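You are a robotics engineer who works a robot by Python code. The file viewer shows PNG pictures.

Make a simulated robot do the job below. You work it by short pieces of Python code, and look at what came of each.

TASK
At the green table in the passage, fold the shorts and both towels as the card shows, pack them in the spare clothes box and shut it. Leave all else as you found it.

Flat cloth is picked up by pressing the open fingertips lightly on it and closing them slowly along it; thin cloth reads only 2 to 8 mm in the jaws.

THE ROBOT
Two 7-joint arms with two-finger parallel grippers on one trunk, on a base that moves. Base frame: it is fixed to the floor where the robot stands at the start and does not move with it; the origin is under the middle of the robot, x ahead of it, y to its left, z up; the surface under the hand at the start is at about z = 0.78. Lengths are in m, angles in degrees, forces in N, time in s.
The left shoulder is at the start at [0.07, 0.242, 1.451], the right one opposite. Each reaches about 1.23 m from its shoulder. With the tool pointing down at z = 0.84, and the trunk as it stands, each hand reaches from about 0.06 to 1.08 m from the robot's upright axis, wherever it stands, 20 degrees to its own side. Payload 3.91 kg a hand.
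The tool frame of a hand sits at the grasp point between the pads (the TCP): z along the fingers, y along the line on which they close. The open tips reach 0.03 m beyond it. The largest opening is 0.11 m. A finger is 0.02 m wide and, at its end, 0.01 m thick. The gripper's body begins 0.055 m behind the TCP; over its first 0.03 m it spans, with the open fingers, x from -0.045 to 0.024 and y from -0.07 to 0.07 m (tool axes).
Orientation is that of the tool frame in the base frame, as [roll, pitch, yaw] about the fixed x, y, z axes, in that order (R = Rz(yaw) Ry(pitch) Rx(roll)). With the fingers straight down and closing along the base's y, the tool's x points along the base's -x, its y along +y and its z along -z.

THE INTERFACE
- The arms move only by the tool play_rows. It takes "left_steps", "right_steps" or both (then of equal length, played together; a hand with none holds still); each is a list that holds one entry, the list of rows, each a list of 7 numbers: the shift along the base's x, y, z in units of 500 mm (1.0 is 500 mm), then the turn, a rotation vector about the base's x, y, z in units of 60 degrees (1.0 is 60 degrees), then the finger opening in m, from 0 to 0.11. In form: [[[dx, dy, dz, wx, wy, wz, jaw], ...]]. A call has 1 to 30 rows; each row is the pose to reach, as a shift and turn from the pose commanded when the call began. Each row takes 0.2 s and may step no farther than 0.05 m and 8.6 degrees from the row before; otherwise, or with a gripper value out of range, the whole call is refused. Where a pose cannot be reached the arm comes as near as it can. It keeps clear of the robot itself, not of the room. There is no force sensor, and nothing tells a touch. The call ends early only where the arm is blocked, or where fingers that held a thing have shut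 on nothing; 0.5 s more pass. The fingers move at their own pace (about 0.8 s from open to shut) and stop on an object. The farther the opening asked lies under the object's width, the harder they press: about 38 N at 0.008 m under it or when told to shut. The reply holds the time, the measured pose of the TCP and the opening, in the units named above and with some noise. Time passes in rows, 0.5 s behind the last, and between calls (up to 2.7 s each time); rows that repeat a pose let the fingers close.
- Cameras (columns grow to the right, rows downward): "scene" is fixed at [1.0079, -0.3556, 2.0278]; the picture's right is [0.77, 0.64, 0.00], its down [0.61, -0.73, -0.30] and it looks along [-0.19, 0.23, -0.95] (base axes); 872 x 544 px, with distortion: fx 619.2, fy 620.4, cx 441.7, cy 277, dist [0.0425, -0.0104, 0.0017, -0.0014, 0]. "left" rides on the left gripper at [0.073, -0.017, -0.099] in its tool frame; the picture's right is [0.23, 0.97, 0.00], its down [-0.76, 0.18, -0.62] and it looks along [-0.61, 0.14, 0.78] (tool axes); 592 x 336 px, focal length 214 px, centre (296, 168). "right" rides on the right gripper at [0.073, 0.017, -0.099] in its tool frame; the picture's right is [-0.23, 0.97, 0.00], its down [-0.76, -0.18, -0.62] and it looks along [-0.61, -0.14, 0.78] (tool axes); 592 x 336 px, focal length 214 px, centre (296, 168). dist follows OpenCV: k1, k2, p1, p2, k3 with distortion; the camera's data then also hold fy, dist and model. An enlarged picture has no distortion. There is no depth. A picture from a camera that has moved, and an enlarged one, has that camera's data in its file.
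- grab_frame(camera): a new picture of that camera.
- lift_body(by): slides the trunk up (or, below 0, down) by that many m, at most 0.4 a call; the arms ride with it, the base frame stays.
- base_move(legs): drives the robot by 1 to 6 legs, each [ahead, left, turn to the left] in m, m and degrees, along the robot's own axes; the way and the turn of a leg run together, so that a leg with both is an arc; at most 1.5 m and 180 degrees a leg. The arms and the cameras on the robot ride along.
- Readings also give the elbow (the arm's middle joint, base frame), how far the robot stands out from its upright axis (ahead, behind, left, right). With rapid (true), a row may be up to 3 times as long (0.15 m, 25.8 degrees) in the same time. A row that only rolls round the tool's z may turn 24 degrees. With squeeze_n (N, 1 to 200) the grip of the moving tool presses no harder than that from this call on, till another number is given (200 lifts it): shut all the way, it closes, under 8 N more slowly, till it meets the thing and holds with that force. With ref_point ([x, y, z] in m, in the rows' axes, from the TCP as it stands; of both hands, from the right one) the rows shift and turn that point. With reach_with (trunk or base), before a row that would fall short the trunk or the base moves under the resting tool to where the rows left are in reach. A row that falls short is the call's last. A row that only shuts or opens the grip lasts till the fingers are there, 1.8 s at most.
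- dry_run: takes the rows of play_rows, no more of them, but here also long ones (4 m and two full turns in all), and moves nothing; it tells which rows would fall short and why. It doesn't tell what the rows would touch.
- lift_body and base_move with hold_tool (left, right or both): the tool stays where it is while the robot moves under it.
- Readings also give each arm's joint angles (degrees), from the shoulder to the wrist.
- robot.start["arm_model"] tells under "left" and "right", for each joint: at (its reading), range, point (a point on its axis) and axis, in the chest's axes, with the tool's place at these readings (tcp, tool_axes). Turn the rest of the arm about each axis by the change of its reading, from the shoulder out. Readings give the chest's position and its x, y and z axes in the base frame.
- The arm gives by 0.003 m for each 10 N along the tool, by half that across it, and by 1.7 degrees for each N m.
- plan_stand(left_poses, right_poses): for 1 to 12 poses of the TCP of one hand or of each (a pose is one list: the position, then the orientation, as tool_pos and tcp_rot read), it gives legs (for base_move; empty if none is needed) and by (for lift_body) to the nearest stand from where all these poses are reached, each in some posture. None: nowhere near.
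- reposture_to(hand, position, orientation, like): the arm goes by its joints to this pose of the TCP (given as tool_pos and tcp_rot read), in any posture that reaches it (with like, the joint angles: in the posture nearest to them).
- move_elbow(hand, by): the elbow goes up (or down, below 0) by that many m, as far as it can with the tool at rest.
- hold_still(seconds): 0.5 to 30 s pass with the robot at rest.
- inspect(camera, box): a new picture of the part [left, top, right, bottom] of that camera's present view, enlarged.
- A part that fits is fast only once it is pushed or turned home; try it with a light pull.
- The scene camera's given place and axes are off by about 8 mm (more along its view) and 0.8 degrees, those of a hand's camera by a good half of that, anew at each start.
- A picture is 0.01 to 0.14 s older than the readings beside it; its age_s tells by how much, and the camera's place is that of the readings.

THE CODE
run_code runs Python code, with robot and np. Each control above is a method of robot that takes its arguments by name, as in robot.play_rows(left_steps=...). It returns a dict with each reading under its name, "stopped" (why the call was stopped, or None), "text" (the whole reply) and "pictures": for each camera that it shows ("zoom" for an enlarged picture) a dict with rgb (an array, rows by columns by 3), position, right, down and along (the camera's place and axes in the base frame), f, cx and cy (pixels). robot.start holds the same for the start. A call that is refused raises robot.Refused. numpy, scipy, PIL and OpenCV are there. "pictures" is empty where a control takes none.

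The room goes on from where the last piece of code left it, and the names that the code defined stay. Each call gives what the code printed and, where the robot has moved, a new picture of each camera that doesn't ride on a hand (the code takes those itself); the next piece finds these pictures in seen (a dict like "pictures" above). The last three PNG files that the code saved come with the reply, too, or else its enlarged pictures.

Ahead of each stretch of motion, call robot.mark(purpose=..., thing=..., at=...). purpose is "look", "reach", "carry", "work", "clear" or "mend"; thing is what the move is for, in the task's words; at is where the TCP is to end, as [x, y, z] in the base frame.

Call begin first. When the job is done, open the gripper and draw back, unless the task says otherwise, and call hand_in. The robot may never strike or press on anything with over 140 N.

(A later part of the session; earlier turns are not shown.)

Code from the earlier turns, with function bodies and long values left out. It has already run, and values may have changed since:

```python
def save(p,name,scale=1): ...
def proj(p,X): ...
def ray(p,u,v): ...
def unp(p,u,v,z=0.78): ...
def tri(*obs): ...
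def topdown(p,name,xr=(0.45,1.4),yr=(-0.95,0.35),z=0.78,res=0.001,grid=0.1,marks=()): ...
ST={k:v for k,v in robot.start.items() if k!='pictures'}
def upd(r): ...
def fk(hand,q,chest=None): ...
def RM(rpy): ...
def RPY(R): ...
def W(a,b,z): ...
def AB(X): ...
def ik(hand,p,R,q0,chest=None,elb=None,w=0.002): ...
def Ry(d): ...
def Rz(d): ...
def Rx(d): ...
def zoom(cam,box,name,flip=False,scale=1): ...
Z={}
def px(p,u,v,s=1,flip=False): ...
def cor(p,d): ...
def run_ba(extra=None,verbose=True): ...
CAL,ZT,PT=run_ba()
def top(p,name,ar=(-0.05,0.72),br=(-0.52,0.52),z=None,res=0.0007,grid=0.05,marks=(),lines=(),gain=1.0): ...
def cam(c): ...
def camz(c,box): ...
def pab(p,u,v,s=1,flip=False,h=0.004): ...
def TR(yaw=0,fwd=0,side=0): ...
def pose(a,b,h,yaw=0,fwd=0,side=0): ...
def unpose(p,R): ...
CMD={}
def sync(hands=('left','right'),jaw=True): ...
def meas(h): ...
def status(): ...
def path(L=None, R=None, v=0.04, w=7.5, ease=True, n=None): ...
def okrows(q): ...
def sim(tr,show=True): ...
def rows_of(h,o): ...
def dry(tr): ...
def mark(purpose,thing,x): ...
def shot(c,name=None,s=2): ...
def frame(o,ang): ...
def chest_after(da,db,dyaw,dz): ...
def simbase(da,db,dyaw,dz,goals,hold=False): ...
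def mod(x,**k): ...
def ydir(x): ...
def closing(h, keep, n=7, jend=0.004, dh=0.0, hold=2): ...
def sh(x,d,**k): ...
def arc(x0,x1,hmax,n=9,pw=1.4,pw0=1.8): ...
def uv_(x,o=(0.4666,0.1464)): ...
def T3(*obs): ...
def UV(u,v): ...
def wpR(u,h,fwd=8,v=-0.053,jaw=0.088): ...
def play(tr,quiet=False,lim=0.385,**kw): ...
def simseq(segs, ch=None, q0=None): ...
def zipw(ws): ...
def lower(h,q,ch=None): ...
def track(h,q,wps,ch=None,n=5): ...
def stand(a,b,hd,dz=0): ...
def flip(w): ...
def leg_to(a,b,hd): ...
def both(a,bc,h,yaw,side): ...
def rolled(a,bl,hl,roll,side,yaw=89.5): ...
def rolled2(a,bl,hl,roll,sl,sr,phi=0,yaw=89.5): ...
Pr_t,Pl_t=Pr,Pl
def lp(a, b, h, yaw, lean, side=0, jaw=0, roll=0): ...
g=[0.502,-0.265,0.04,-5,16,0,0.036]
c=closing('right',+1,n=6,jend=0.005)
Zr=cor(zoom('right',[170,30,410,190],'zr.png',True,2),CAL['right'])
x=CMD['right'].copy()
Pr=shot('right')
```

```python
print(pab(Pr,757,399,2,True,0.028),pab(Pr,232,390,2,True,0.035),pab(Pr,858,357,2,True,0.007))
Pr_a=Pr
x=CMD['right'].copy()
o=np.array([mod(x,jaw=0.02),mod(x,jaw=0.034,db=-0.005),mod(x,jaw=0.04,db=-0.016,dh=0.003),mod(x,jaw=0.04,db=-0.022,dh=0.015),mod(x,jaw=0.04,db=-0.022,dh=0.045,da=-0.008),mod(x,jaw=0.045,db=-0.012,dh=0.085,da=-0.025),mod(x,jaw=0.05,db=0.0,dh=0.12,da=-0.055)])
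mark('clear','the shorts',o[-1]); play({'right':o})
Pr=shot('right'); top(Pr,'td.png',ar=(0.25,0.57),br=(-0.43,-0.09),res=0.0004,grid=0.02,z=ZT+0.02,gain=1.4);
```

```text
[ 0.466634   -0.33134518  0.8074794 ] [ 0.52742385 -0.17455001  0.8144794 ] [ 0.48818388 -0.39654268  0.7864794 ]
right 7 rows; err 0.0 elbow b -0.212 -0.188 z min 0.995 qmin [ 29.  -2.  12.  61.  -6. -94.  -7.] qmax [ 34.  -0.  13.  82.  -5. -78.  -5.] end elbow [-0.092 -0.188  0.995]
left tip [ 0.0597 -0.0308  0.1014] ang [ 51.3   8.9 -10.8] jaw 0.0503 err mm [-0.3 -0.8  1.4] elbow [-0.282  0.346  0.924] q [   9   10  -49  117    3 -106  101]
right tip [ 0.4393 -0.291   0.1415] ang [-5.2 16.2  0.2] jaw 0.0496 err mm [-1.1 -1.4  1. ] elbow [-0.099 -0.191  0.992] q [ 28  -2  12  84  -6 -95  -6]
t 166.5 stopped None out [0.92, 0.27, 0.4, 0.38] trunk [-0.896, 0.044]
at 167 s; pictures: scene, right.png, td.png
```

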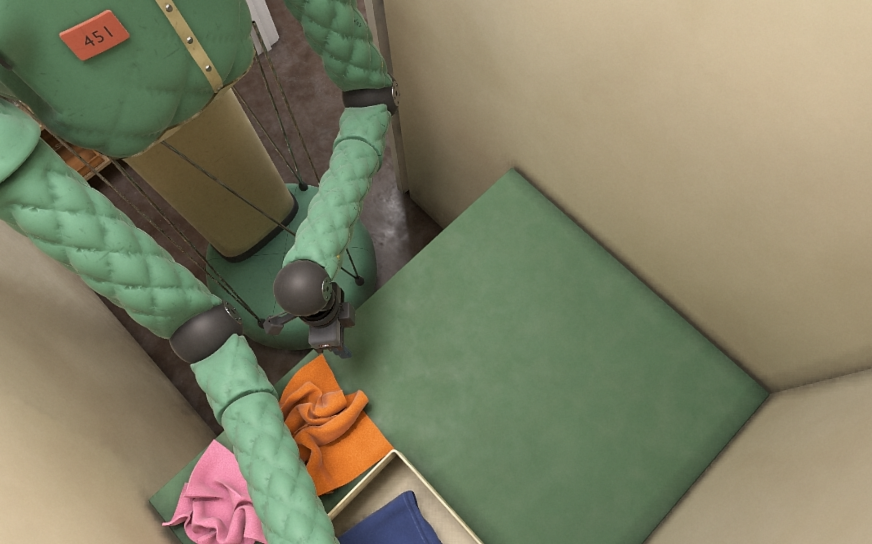

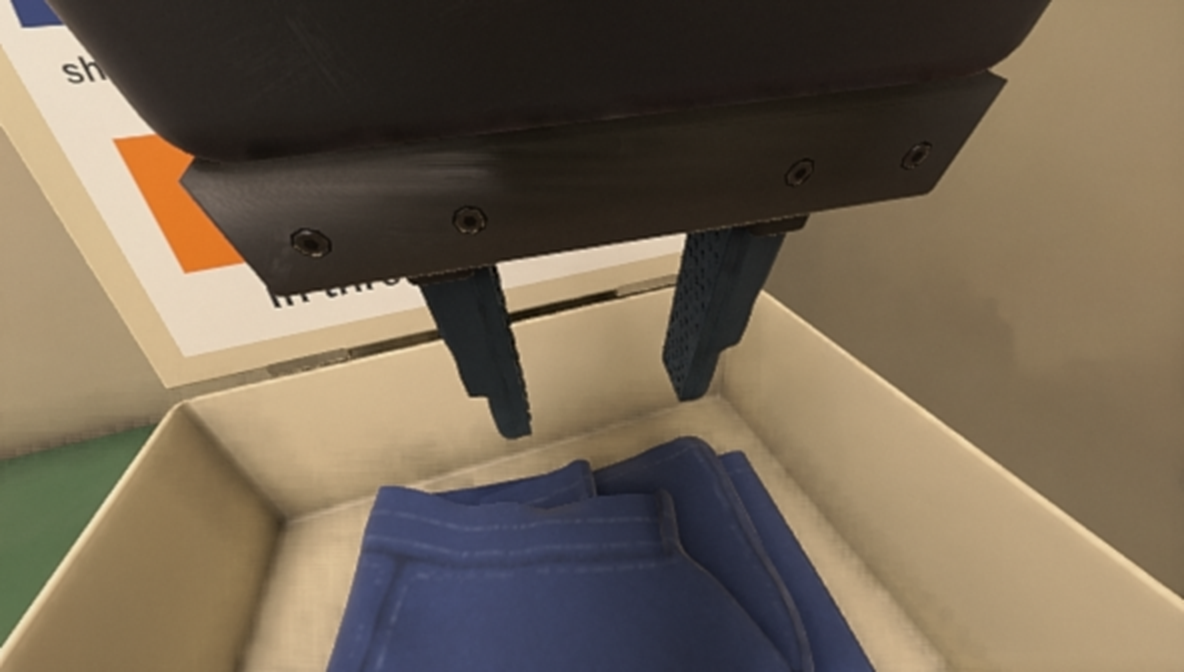

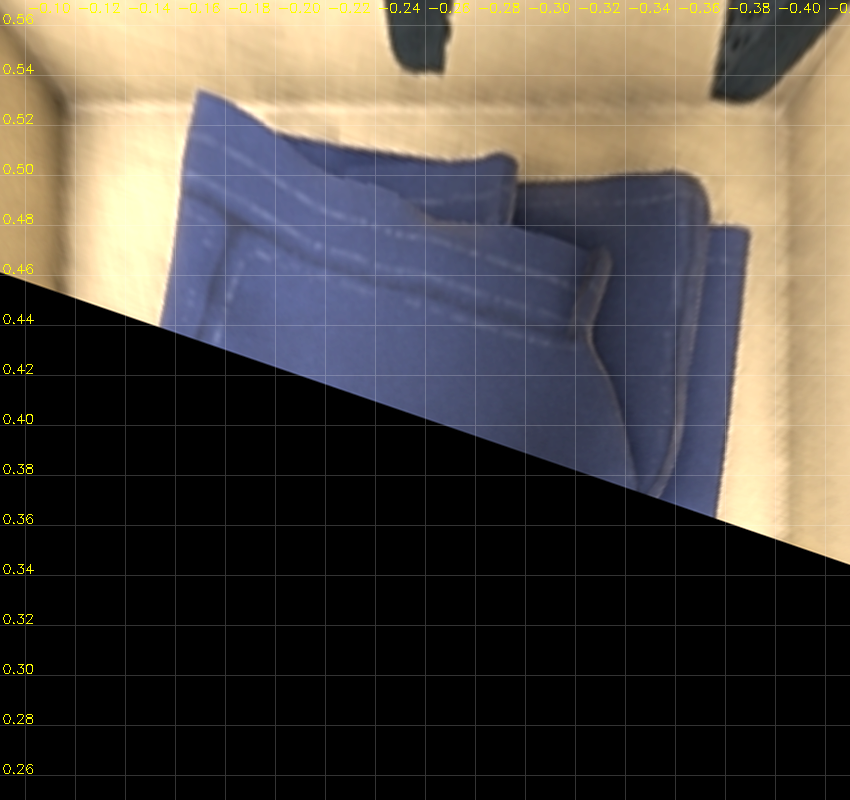

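```python
Zr=cor(zoom('right',[190,20,350,130],'zr.png',True,2),CAL['right'])
print(T3((Pr_a,757,399,2,1),(Pr,664,490,2,1)),T3((Pr_a,810,508,2,1),(Pr,686,553,2,1)),T3((Pr_a,232,390,2,1),(Pr,381,487,2,1)))
print(pab(Pr,587,462,2,True,0.022))
```

```text
(array([ 0.463 , -0.3286,  0.0319]), array([0.5, 0.5])) (array([ 0.4355, -0.3282,  0.0165]), array([1.5, 1.5])) (array([ 0.5163, -0.1796,  0.041 ]), array([1.9, 1.9]))
[ 0.50325727 -0.29580056  0.8014794 ]
at 167 s; pictures: zr.png
```

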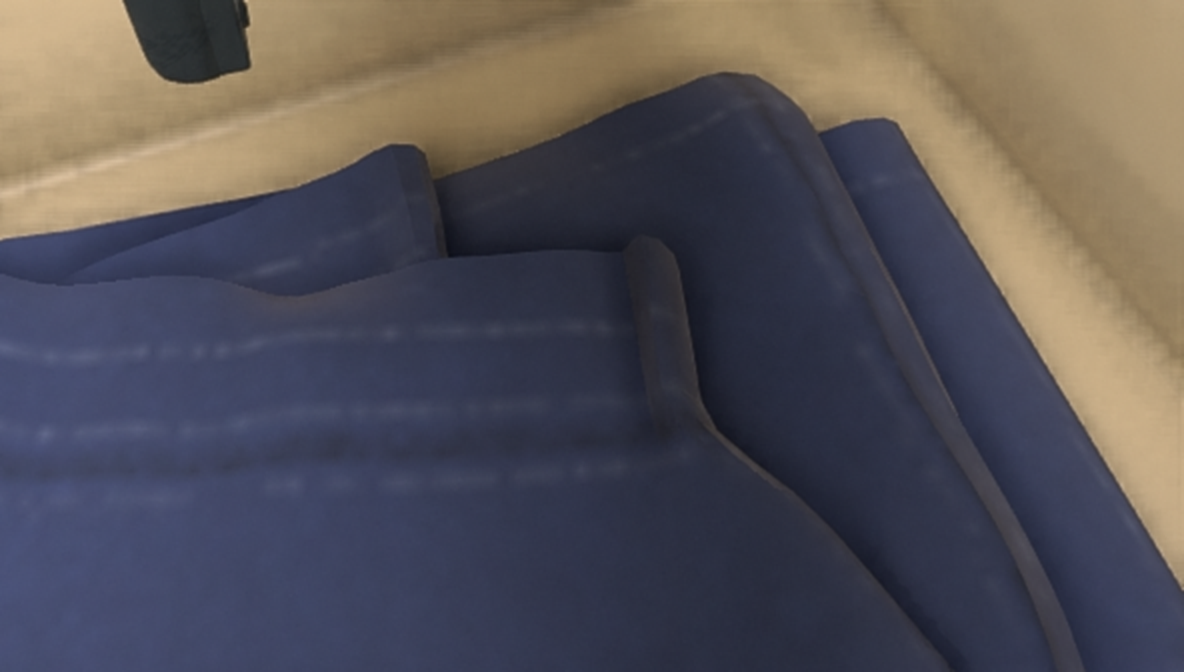

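```python
g=[0.451,-0.324,0.055,-8,12,0,0.030]
mark('mend','the shorts\' outer waist corner',[0.483,-0.299,0.03,-8,15,0])
play(path(R=[g,mod(g,h=0.0185)],v=[0.03,0.012]),quiet=True)
play({'right':closing('right',0,n=5,jend=0.005)})
if ST['right_gripper_width']>0.0015:
    x=CMD['right'].copy()
    play(path(R=[mod(x,h=0.036,da=0.005,db=0.003),mod(x,h=0.04,da=0.022,db=0.015,fwd=14),mod(x,h=0.031,da=0.034,db=0.023,fwd=16,yaw=-3)],v=0.01))
Pr=shot('right')
```

```text
right 6 rows; err 0.0 elbow b -0.211 -0.211 z min 1.001 qmin [ 30.  -0.  14.  66.  -6. -84.  -5.] qmax [ 30.  -0.  14.  66.  -6. -84.  -5.] end elbow [-0.083 -0.211  1.001]
left tip [ 0.0599 -0.031   0.1014] ang [ 51.3   8.9 -10.7] jaw 0.0503 err mm [-0.1 -1.   1.4] elbow [-0.281  0.346  0.923] q [   9   10  -49  117    3 -106  101]
right tip [ 0.4497 -0.3257  0.0194] ang [-8.2 11.9  0.2] jaw 0.0044 err mm [-1.3 -1.7  0.9] elbow [-0.091 -0.212  0.997] q [ 30   0  14  68  -6 -85  -5]
t 175.0 stopped None out [0.94, 0.27, 0.4, 0.42] trunk [-0.896, 0.044]
right 7 rows; err 0.0 elbow b -0.211 -0.204 z min 1.001 qmin [ 30.  -1.  13.  64.  -7. -85.  -8.] qmax [ 32.  -0.  14.  67.  -5. -80.  -4.] end elbow [-0.068 -0.207  1.011]
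left tip [ 0.0599 -0.031   0.1014] ang [ 51.3   8.9 -10.7] jaw 0.0503 err mm [-0.1 -1.   1.4] elbow [-0.282  0.346  0.923] q [   9   10  -49  117    3 -106  101]
right tip [ 0.4837 -0.3025  0.0317] ang [-3.2 16.  -0. ] jaw 0.0044 err mm [-1.3 -1.5  0.7] elbow [-0.077 -0.207  1.007] q [ 31  -1  12  66  -5 -81  -8]
t 176.9 stopped None out [0.96, 0.27, 0.4, 0.4] trunk [-0.896, 0.044]
at 177 s; pictures: scene, right.png
```

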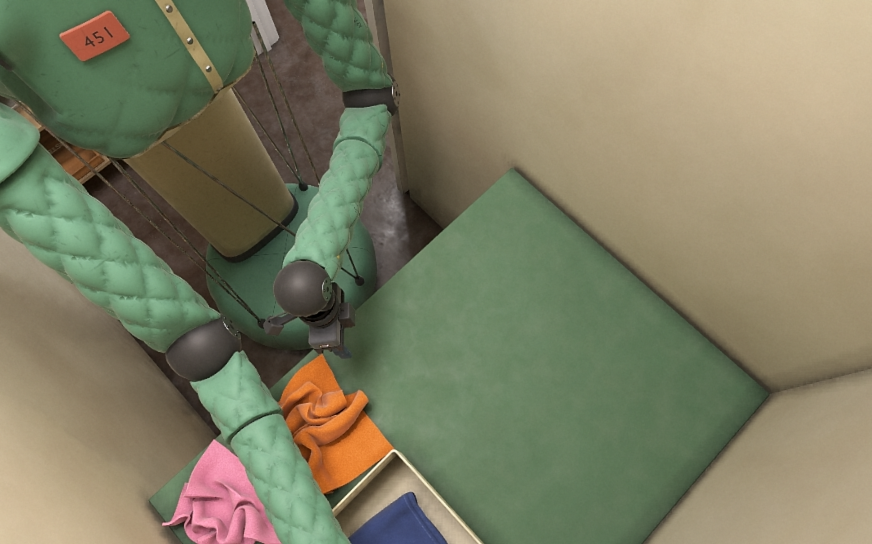

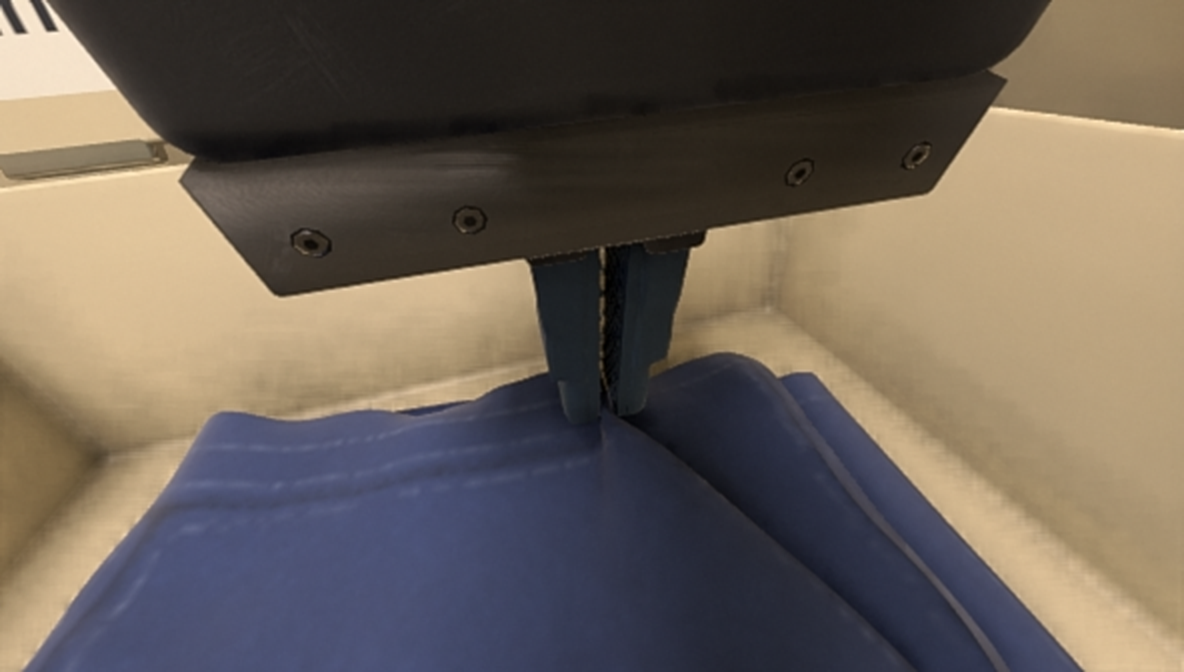

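```python
x=CMD['right'].copy()
play({'right':np.array([mod(x,jaw=0.018),mod(x,jaw=0.03),mod(x,jaw=0.034,dh=0.012),mod(x,jaw=0.04,dh=0.04,da=-0.006)])},quiet=True)
mark('clear','the shorts',[0.33,-0.27,0.17,-10,10,0])
play(path(R=[[0.45,-0.29,0.13,-5,14,0,0.08],[0.355,-0.275,0.17,-10,8,0,0.10]]))
Pr=shot('right'); top(Pr,'td.png',ar=(0.25,0.57),br=(-0.43,-0.09),res=0.0004,grid=0.02,z=ZT+0.02,gain=1.4);
```

```text
right 6 rows; err 0.0 elbow b -0.202 -0.168 z min 0.976 qmin [  25.   -5.   12.   72.  -10. -109.   -8.] qmax [ 32.  -1.  12.  93.  -5. -87.  -3.] end elbow [-0.126 -0.168  0.976]
left tip [ 0.0604 -0.0306  0.1012] ang [ 51.3   8.9 -10.7] jaw 0.0503 err mm [ 0.4 -0.6  1.2] elbow [-0.281  0.346  0.924] q [   9   10  -49  117    3 -106  101]
right tip [ 0.3546 -0.2764  0.1707] ang [-10.    8.1  -0.1] jaw 0.0989 err mm [-0.4 -1.4  0.7] elbow [-0.132 -0.168  0.975] q [  24   -5   12   95  -10 -109   -3]
t 180.3 stopped None out [0.85, 0.27, 0.4, 0.38] trunk [-0.896, 0.044]
at 180 s; pictures: scene, right.png, td.png
```

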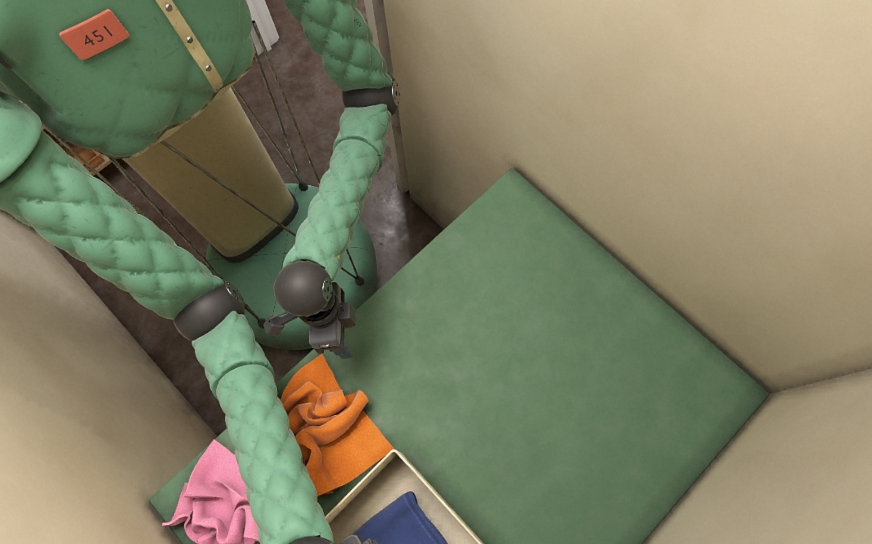

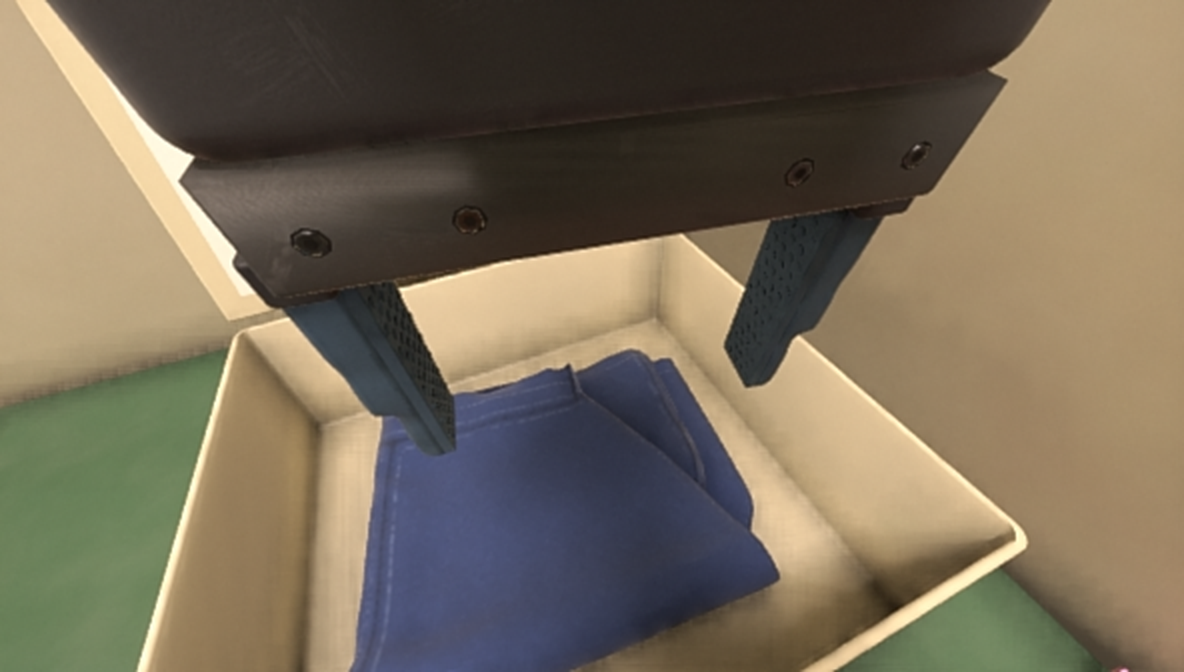

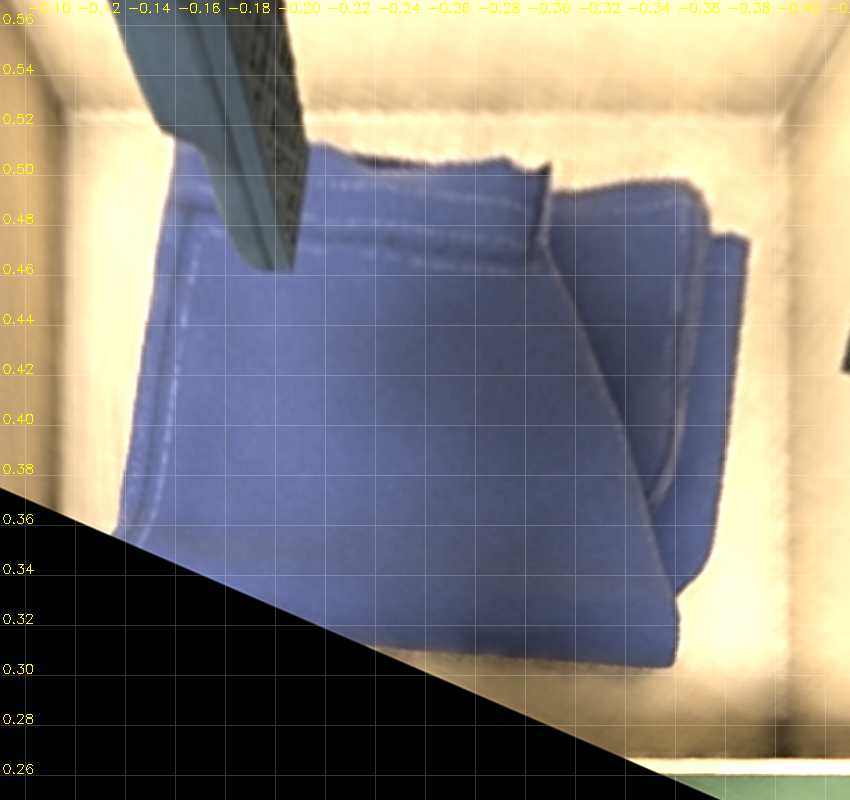

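```python
Ct=cor(Z['tow'],CAL['scene'])
C1=pab(Ct,893,62,1.6)[:2]; C2=pab(Ct,528,372,1.6)[:2]; print(C1,C2)
top(Ct,'td.png',ar=(-0.03,0.27),br=(-0.52,-0.03),res=0.0004,grid=0.02)
dl=np.array([np.cos(np.radians(-49)),np.sin(np.radians(-49))]); dr=np.array([np.cos(np.radians(48)),np.sin(np.radians(48))])
gl=[*(C1+dl*0.025),0.04,38,0,0,0.036]; gr=[*(C2+dr*0.025),0.04,-38,0,0,0.036]
t=path(L=[[0.05,-0.05,0.085,46,7,-7,0.045],gl],R=[lp(0.16,-0.29,0.15,-22,16,0,0.06),gr]); dry(t)
mark('reach','the orange towel',gr); play(t)
Pl=shot('left'); Pr=shot('right')
```

```text
[ 0.01878522 -0.08287097] [ 0.00986242 -0.29350343]
every row is in reach
left 11 rows; err 0.0 elbow b 0.289 0.346 z min 0.923 qmin [   9.    4.  -52.  104.    3. -107.   92.] qmax [  12.   10.  -49.  116.   12. -105.  100.] end elbow [-0.256  0.289  0.924]
right 11 rows; err 0.0 elbow b -0.163 -0.05 z min 0.922 qmin [  -6.  -18.   13.   97.  -15. -108.   -4.] qmax [  23.   -5.   22.  123.   -6. -105.    9.] end elbow [-0.407 -0.05   0.932]
arm-arm min 0.158
left tip [ 0.0348 -0.1025  0.0411] ang [38.3  0.2  0.1] jaw 0.0364 err mm [-0.4 -0.7  1.1] elbow [-0.26   0.288  0.925] q [  11    4  -52  104   12 -108   92]
right tip [ 0.026  -0.2763  0.0406] ang [-38.1   0.1   0.1] jaw 0.0348 err mm [-0.5 -1.4  0.6] elbow [-0.445 -0.142  0.916] q [ -10   -8   14  120   -6 -109   22]
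t 183.8 stopped None out [0.56, 0.27, 0.34, 0.37] trunk [-0.896, 0.044]
at 184 s; pictures: scene, td.png, left.png, right.png
```

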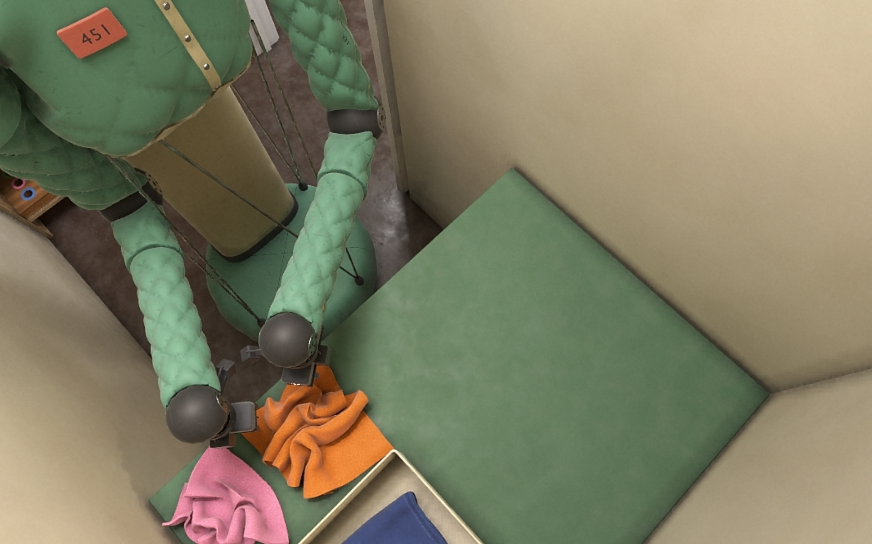

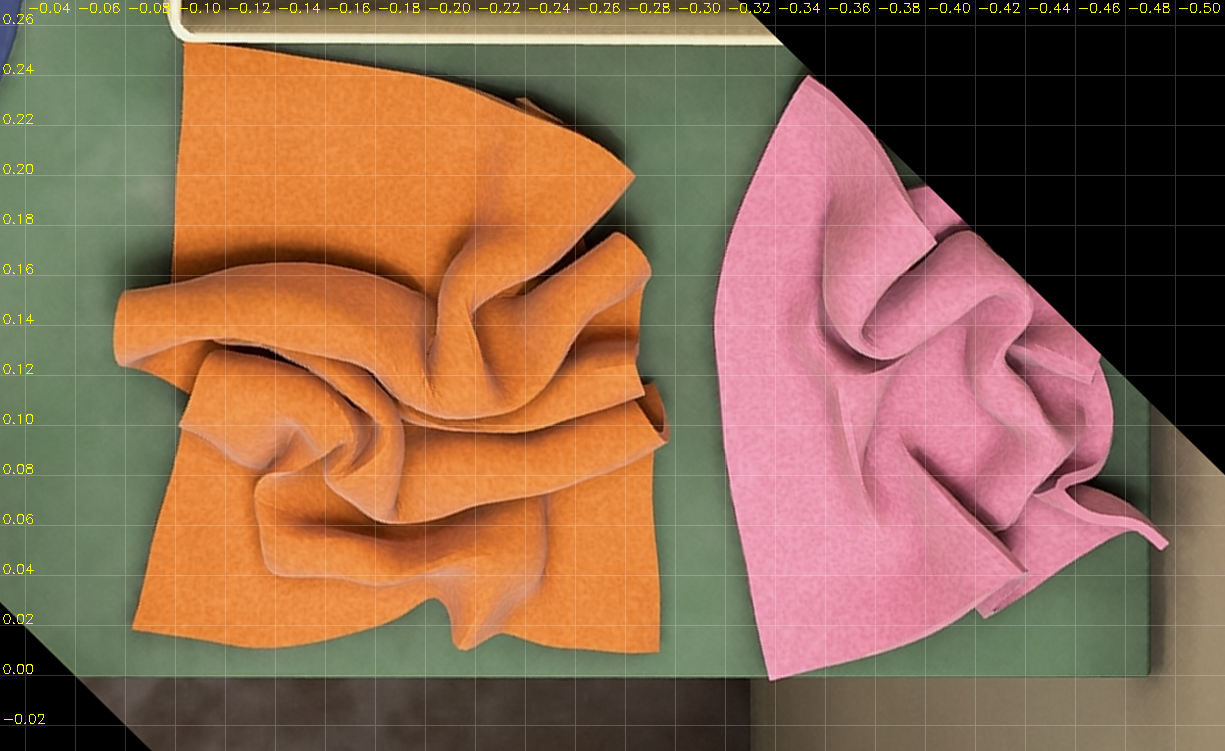

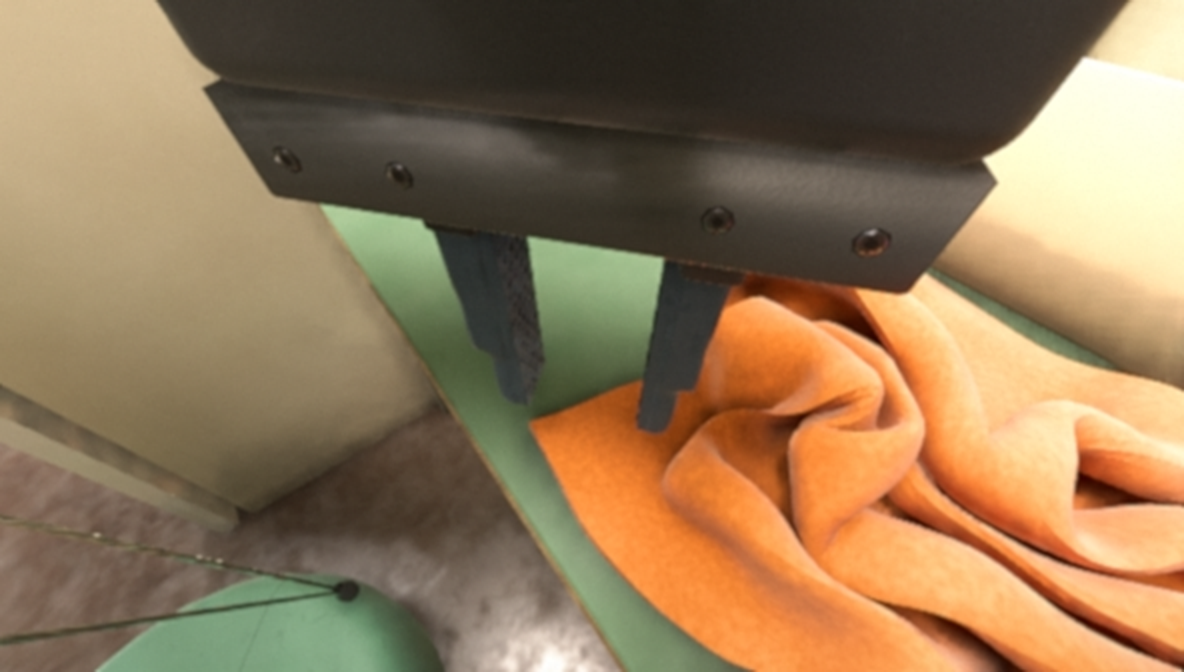

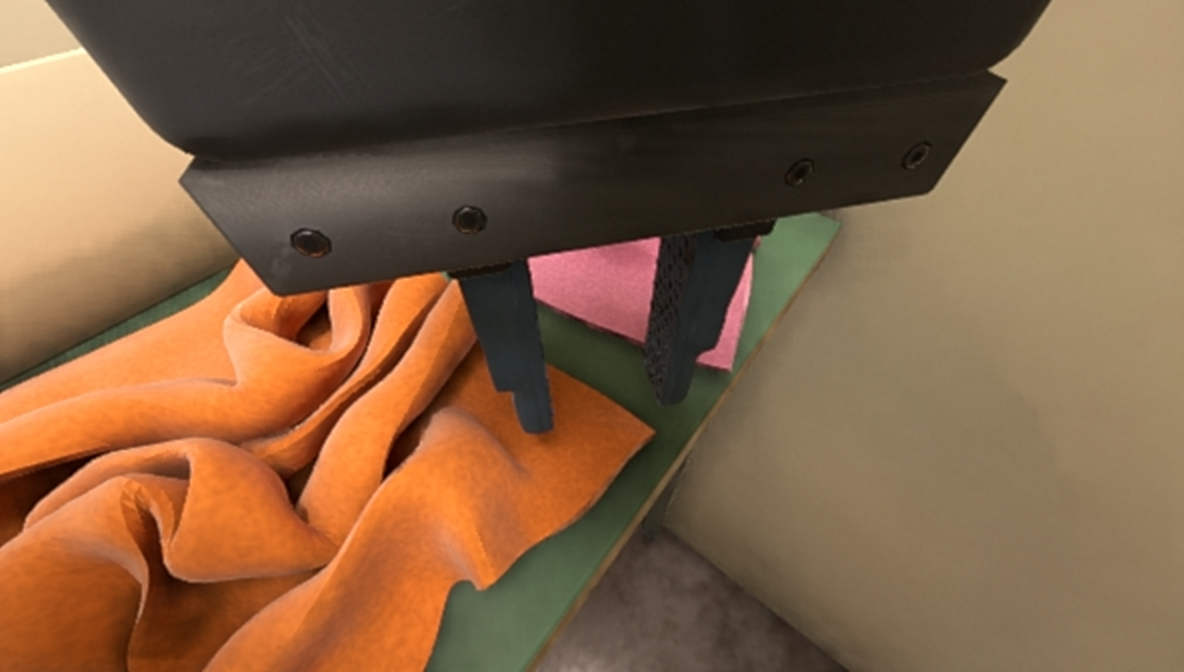

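```python
import inspect as _i
status()
ps=cam('scene')
top(ps,'top.png',(-0.1,0.72),(-0.52,0.52),0.0)
shot('left'); shot('right')
```

```text
left tip [ 0.0348 -0.1025  0.0411] ang [38.3  0.2  0.1] jaw 0.0364 err mm [-0.4 -0.7  1.1] elbow [-0.26   0.288  0.925] q [  11    4  -52  104   12 -108   92]
right tip [ 0.026  -0.2763  0.0406] ang [-38.1   0.1   0.1] jaw 0.0348 err mm [-0.5 -1.4  0.6] elbow [-0.445 -0.142  0.916] q [ -10   -8   14  120   -6 -109   22]
t 183.8 stopped None out [0.56, 0.27, 0.34, 0.37] trunk [-0.896, 0.044]
at 184 s; pictures: top.png, left.png, right.png
```

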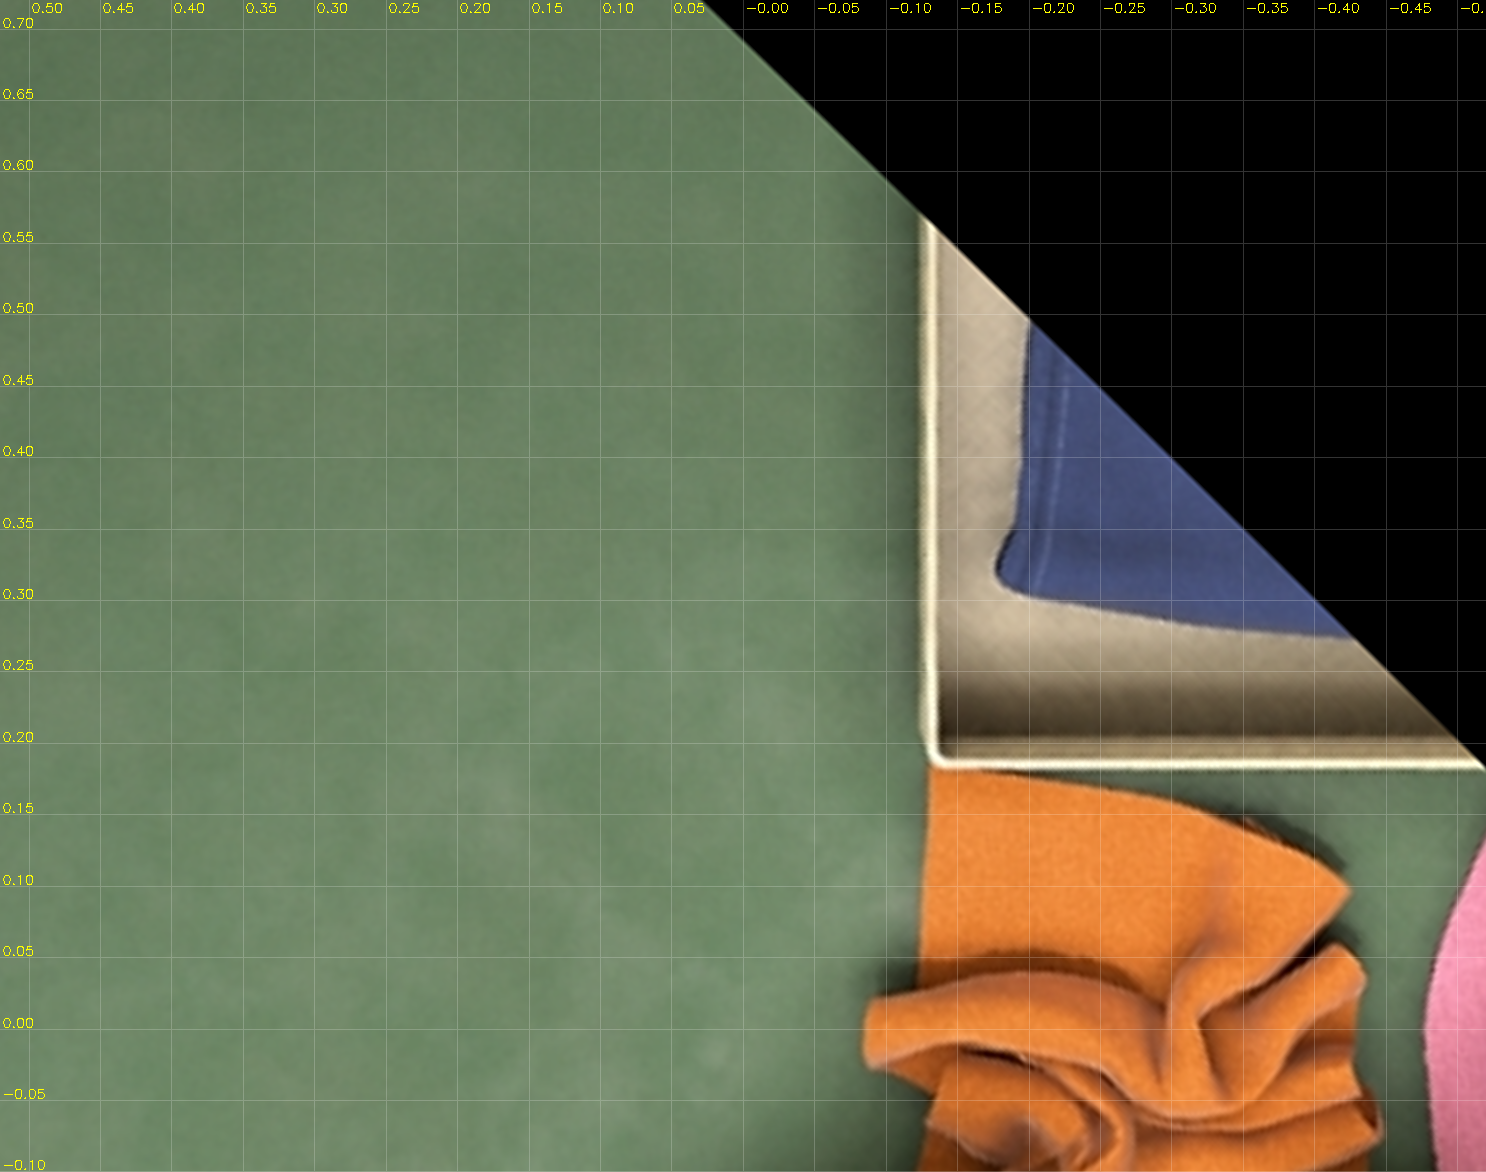

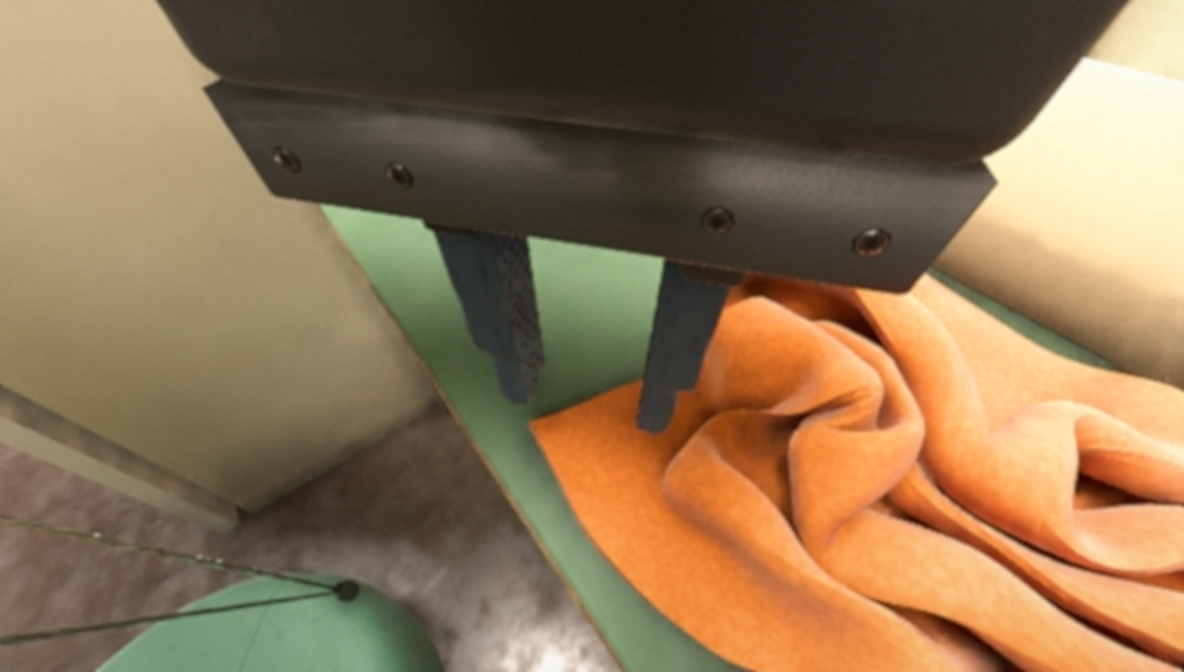

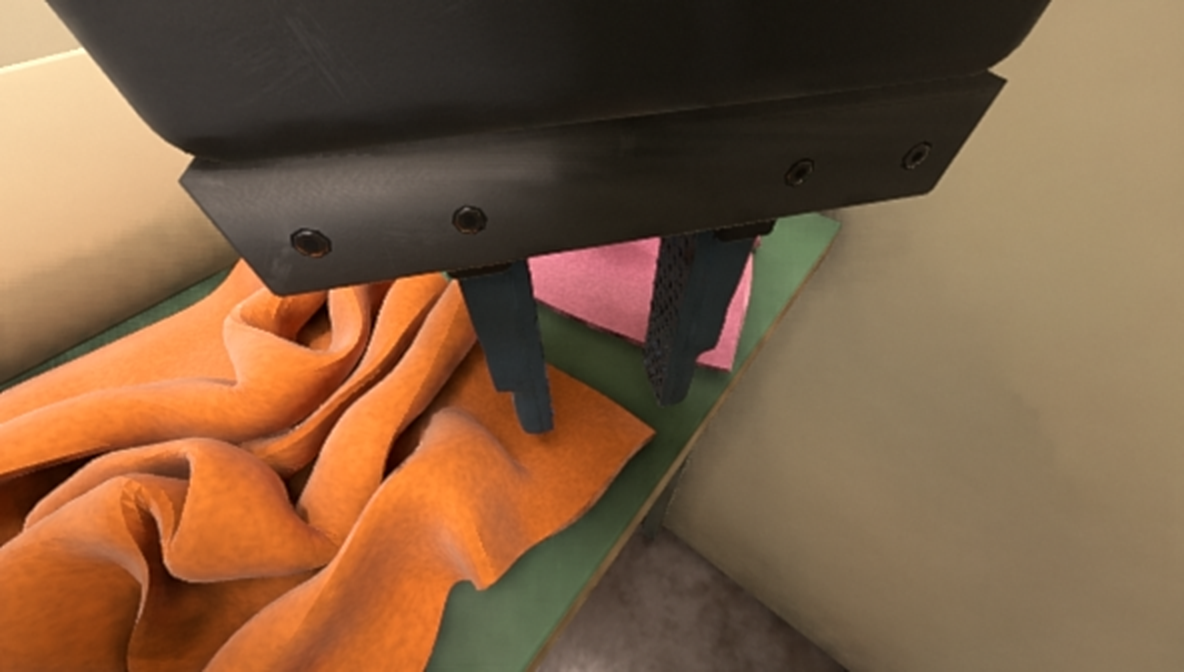

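```python
top(ps,'top.png',(-0.1,0.72),(-0.52,0.52))
from PIL import Image
Image.fromarray(ps['rgb']).resize((1744,1088)).save('scene.png')
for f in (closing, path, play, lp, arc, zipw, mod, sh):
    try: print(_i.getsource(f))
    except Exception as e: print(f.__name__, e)
print(CMD)
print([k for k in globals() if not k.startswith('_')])
```

```text
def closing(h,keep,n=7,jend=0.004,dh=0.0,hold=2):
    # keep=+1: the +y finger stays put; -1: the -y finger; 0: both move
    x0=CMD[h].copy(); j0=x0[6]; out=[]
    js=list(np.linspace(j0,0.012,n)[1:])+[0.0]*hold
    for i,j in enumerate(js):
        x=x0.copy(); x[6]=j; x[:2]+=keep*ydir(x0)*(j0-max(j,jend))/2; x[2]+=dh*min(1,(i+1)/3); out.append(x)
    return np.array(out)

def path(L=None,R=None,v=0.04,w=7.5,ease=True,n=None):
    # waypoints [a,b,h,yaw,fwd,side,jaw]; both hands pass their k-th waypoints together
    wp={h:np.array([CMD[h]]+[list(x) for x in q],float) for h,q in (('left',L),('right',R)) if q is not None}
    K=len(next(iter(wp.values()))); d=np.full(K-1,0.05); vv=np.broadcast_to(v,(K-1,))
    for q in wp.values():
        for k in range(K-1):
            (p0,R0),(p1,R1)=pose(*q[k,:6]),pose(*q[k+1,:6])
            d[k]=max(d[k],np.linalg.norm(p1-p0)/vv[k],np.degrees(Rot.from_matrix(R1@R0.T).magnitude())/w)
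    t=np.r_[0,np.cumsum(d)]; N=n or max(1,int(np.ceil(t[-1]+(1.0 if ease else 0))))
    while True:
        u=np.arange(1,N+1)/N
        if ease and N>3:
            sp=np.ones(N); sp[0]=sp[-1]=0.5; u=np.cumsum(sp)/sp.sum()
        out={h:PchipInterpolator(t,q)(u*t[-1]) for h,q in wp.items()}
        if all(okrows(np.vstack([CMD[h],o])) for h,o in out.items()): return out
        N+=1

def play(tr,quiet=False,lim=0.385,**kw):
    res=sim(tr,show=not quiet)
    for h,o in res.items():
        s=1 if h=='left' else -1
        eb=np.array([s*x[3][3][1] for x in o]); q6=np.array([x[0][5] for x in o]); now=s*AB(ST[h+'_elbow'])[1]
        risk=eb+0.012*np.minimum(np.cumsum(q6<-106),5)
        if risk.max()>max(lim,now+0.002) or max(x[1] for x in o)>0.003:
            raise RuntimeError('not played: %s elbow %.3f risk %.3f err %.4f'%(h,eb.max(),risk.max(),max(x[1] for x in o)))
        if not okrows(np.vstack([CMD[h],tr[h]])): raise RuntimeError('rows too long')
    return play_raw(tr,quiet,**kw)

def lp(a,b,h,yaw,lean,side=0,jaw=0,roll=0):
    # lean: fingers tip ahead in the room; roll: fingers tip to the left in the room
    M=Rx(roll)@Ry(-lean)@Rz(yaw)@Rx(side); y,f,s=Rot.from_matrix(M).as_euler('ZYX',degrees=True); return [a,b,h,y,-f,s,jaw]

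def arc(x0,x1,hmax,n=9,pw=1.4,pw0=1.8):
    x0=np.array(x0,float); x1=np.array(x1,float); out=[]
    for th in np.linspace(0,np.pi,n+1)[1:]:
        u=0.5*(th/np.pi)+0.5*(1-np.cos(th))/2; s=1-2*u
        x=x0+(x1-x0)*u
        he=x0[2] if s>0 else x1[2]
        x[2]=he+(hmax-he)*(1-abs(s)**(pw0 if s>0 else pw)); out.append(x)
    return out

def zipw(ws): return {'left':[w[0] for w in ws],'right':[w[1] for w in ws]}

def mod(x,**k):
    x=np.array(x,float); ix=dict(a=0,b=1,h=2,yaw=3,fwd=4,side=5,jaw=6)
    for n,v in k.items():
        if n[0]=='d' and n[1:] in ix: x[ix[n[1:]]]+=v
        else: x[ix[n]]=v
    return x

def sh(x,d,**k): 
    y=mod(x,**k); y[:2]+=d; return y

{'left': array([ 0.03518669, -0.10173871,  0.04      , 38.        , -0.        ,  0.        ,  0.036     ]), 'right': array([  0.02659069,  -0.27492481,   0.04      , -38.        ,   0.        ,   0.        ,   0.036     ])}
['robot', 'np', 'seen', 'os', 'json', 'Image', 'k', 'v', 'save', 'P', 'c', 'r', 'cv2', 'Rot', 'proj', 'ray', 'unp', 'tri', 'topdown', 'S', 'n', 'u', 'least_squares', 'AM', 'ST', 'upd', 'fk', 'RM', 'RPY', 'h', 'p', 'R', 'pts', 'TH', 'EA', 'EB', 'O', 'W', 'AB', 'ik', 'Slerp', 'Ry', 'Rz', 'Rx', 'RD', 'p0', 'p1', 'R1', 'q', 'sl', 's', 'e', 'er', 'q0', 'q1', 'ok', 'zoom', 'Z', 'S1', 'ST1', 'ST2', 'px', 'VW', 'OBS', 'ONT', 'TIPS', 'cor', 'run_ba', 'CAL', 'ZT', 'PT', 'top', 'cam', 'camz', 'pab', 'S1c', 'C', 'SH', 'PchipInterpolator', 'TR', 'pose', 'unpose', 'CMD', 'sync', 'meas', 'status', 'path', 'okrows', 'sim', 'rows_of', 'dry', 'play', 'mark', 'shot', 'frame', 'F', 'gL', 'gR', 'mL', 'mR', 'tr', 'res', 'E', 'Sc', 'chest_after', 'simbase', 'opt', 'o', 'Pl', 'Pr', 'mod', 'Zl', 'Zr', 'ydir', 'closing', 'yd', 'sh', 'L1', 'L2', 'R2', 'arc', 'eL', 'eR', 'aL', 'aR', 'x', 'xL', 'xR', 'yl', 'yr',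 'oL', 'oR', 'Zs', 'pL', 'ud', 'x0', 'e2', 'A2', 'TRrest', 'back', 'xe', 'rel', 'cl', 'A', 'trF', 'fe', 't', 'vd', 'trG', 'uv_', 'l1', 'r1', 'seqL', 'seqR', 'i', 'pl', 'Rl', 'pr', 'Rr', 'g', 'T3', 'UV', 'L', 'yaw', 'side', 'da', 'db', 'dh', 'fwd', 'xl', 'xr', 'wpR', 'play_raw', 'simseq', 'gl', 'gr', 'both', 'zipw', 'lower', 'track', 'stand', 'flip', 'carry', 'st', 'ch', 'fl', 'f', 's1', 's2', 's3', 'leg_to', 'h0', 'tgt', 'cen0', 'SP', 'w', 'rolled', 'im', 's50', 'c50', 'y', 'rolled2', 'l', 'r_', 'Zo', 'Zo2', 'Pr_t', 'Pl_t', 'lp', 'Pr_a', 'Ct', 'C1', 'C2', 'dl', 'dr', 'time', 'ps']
at 184 s; pictures: top.png, scene.png
```

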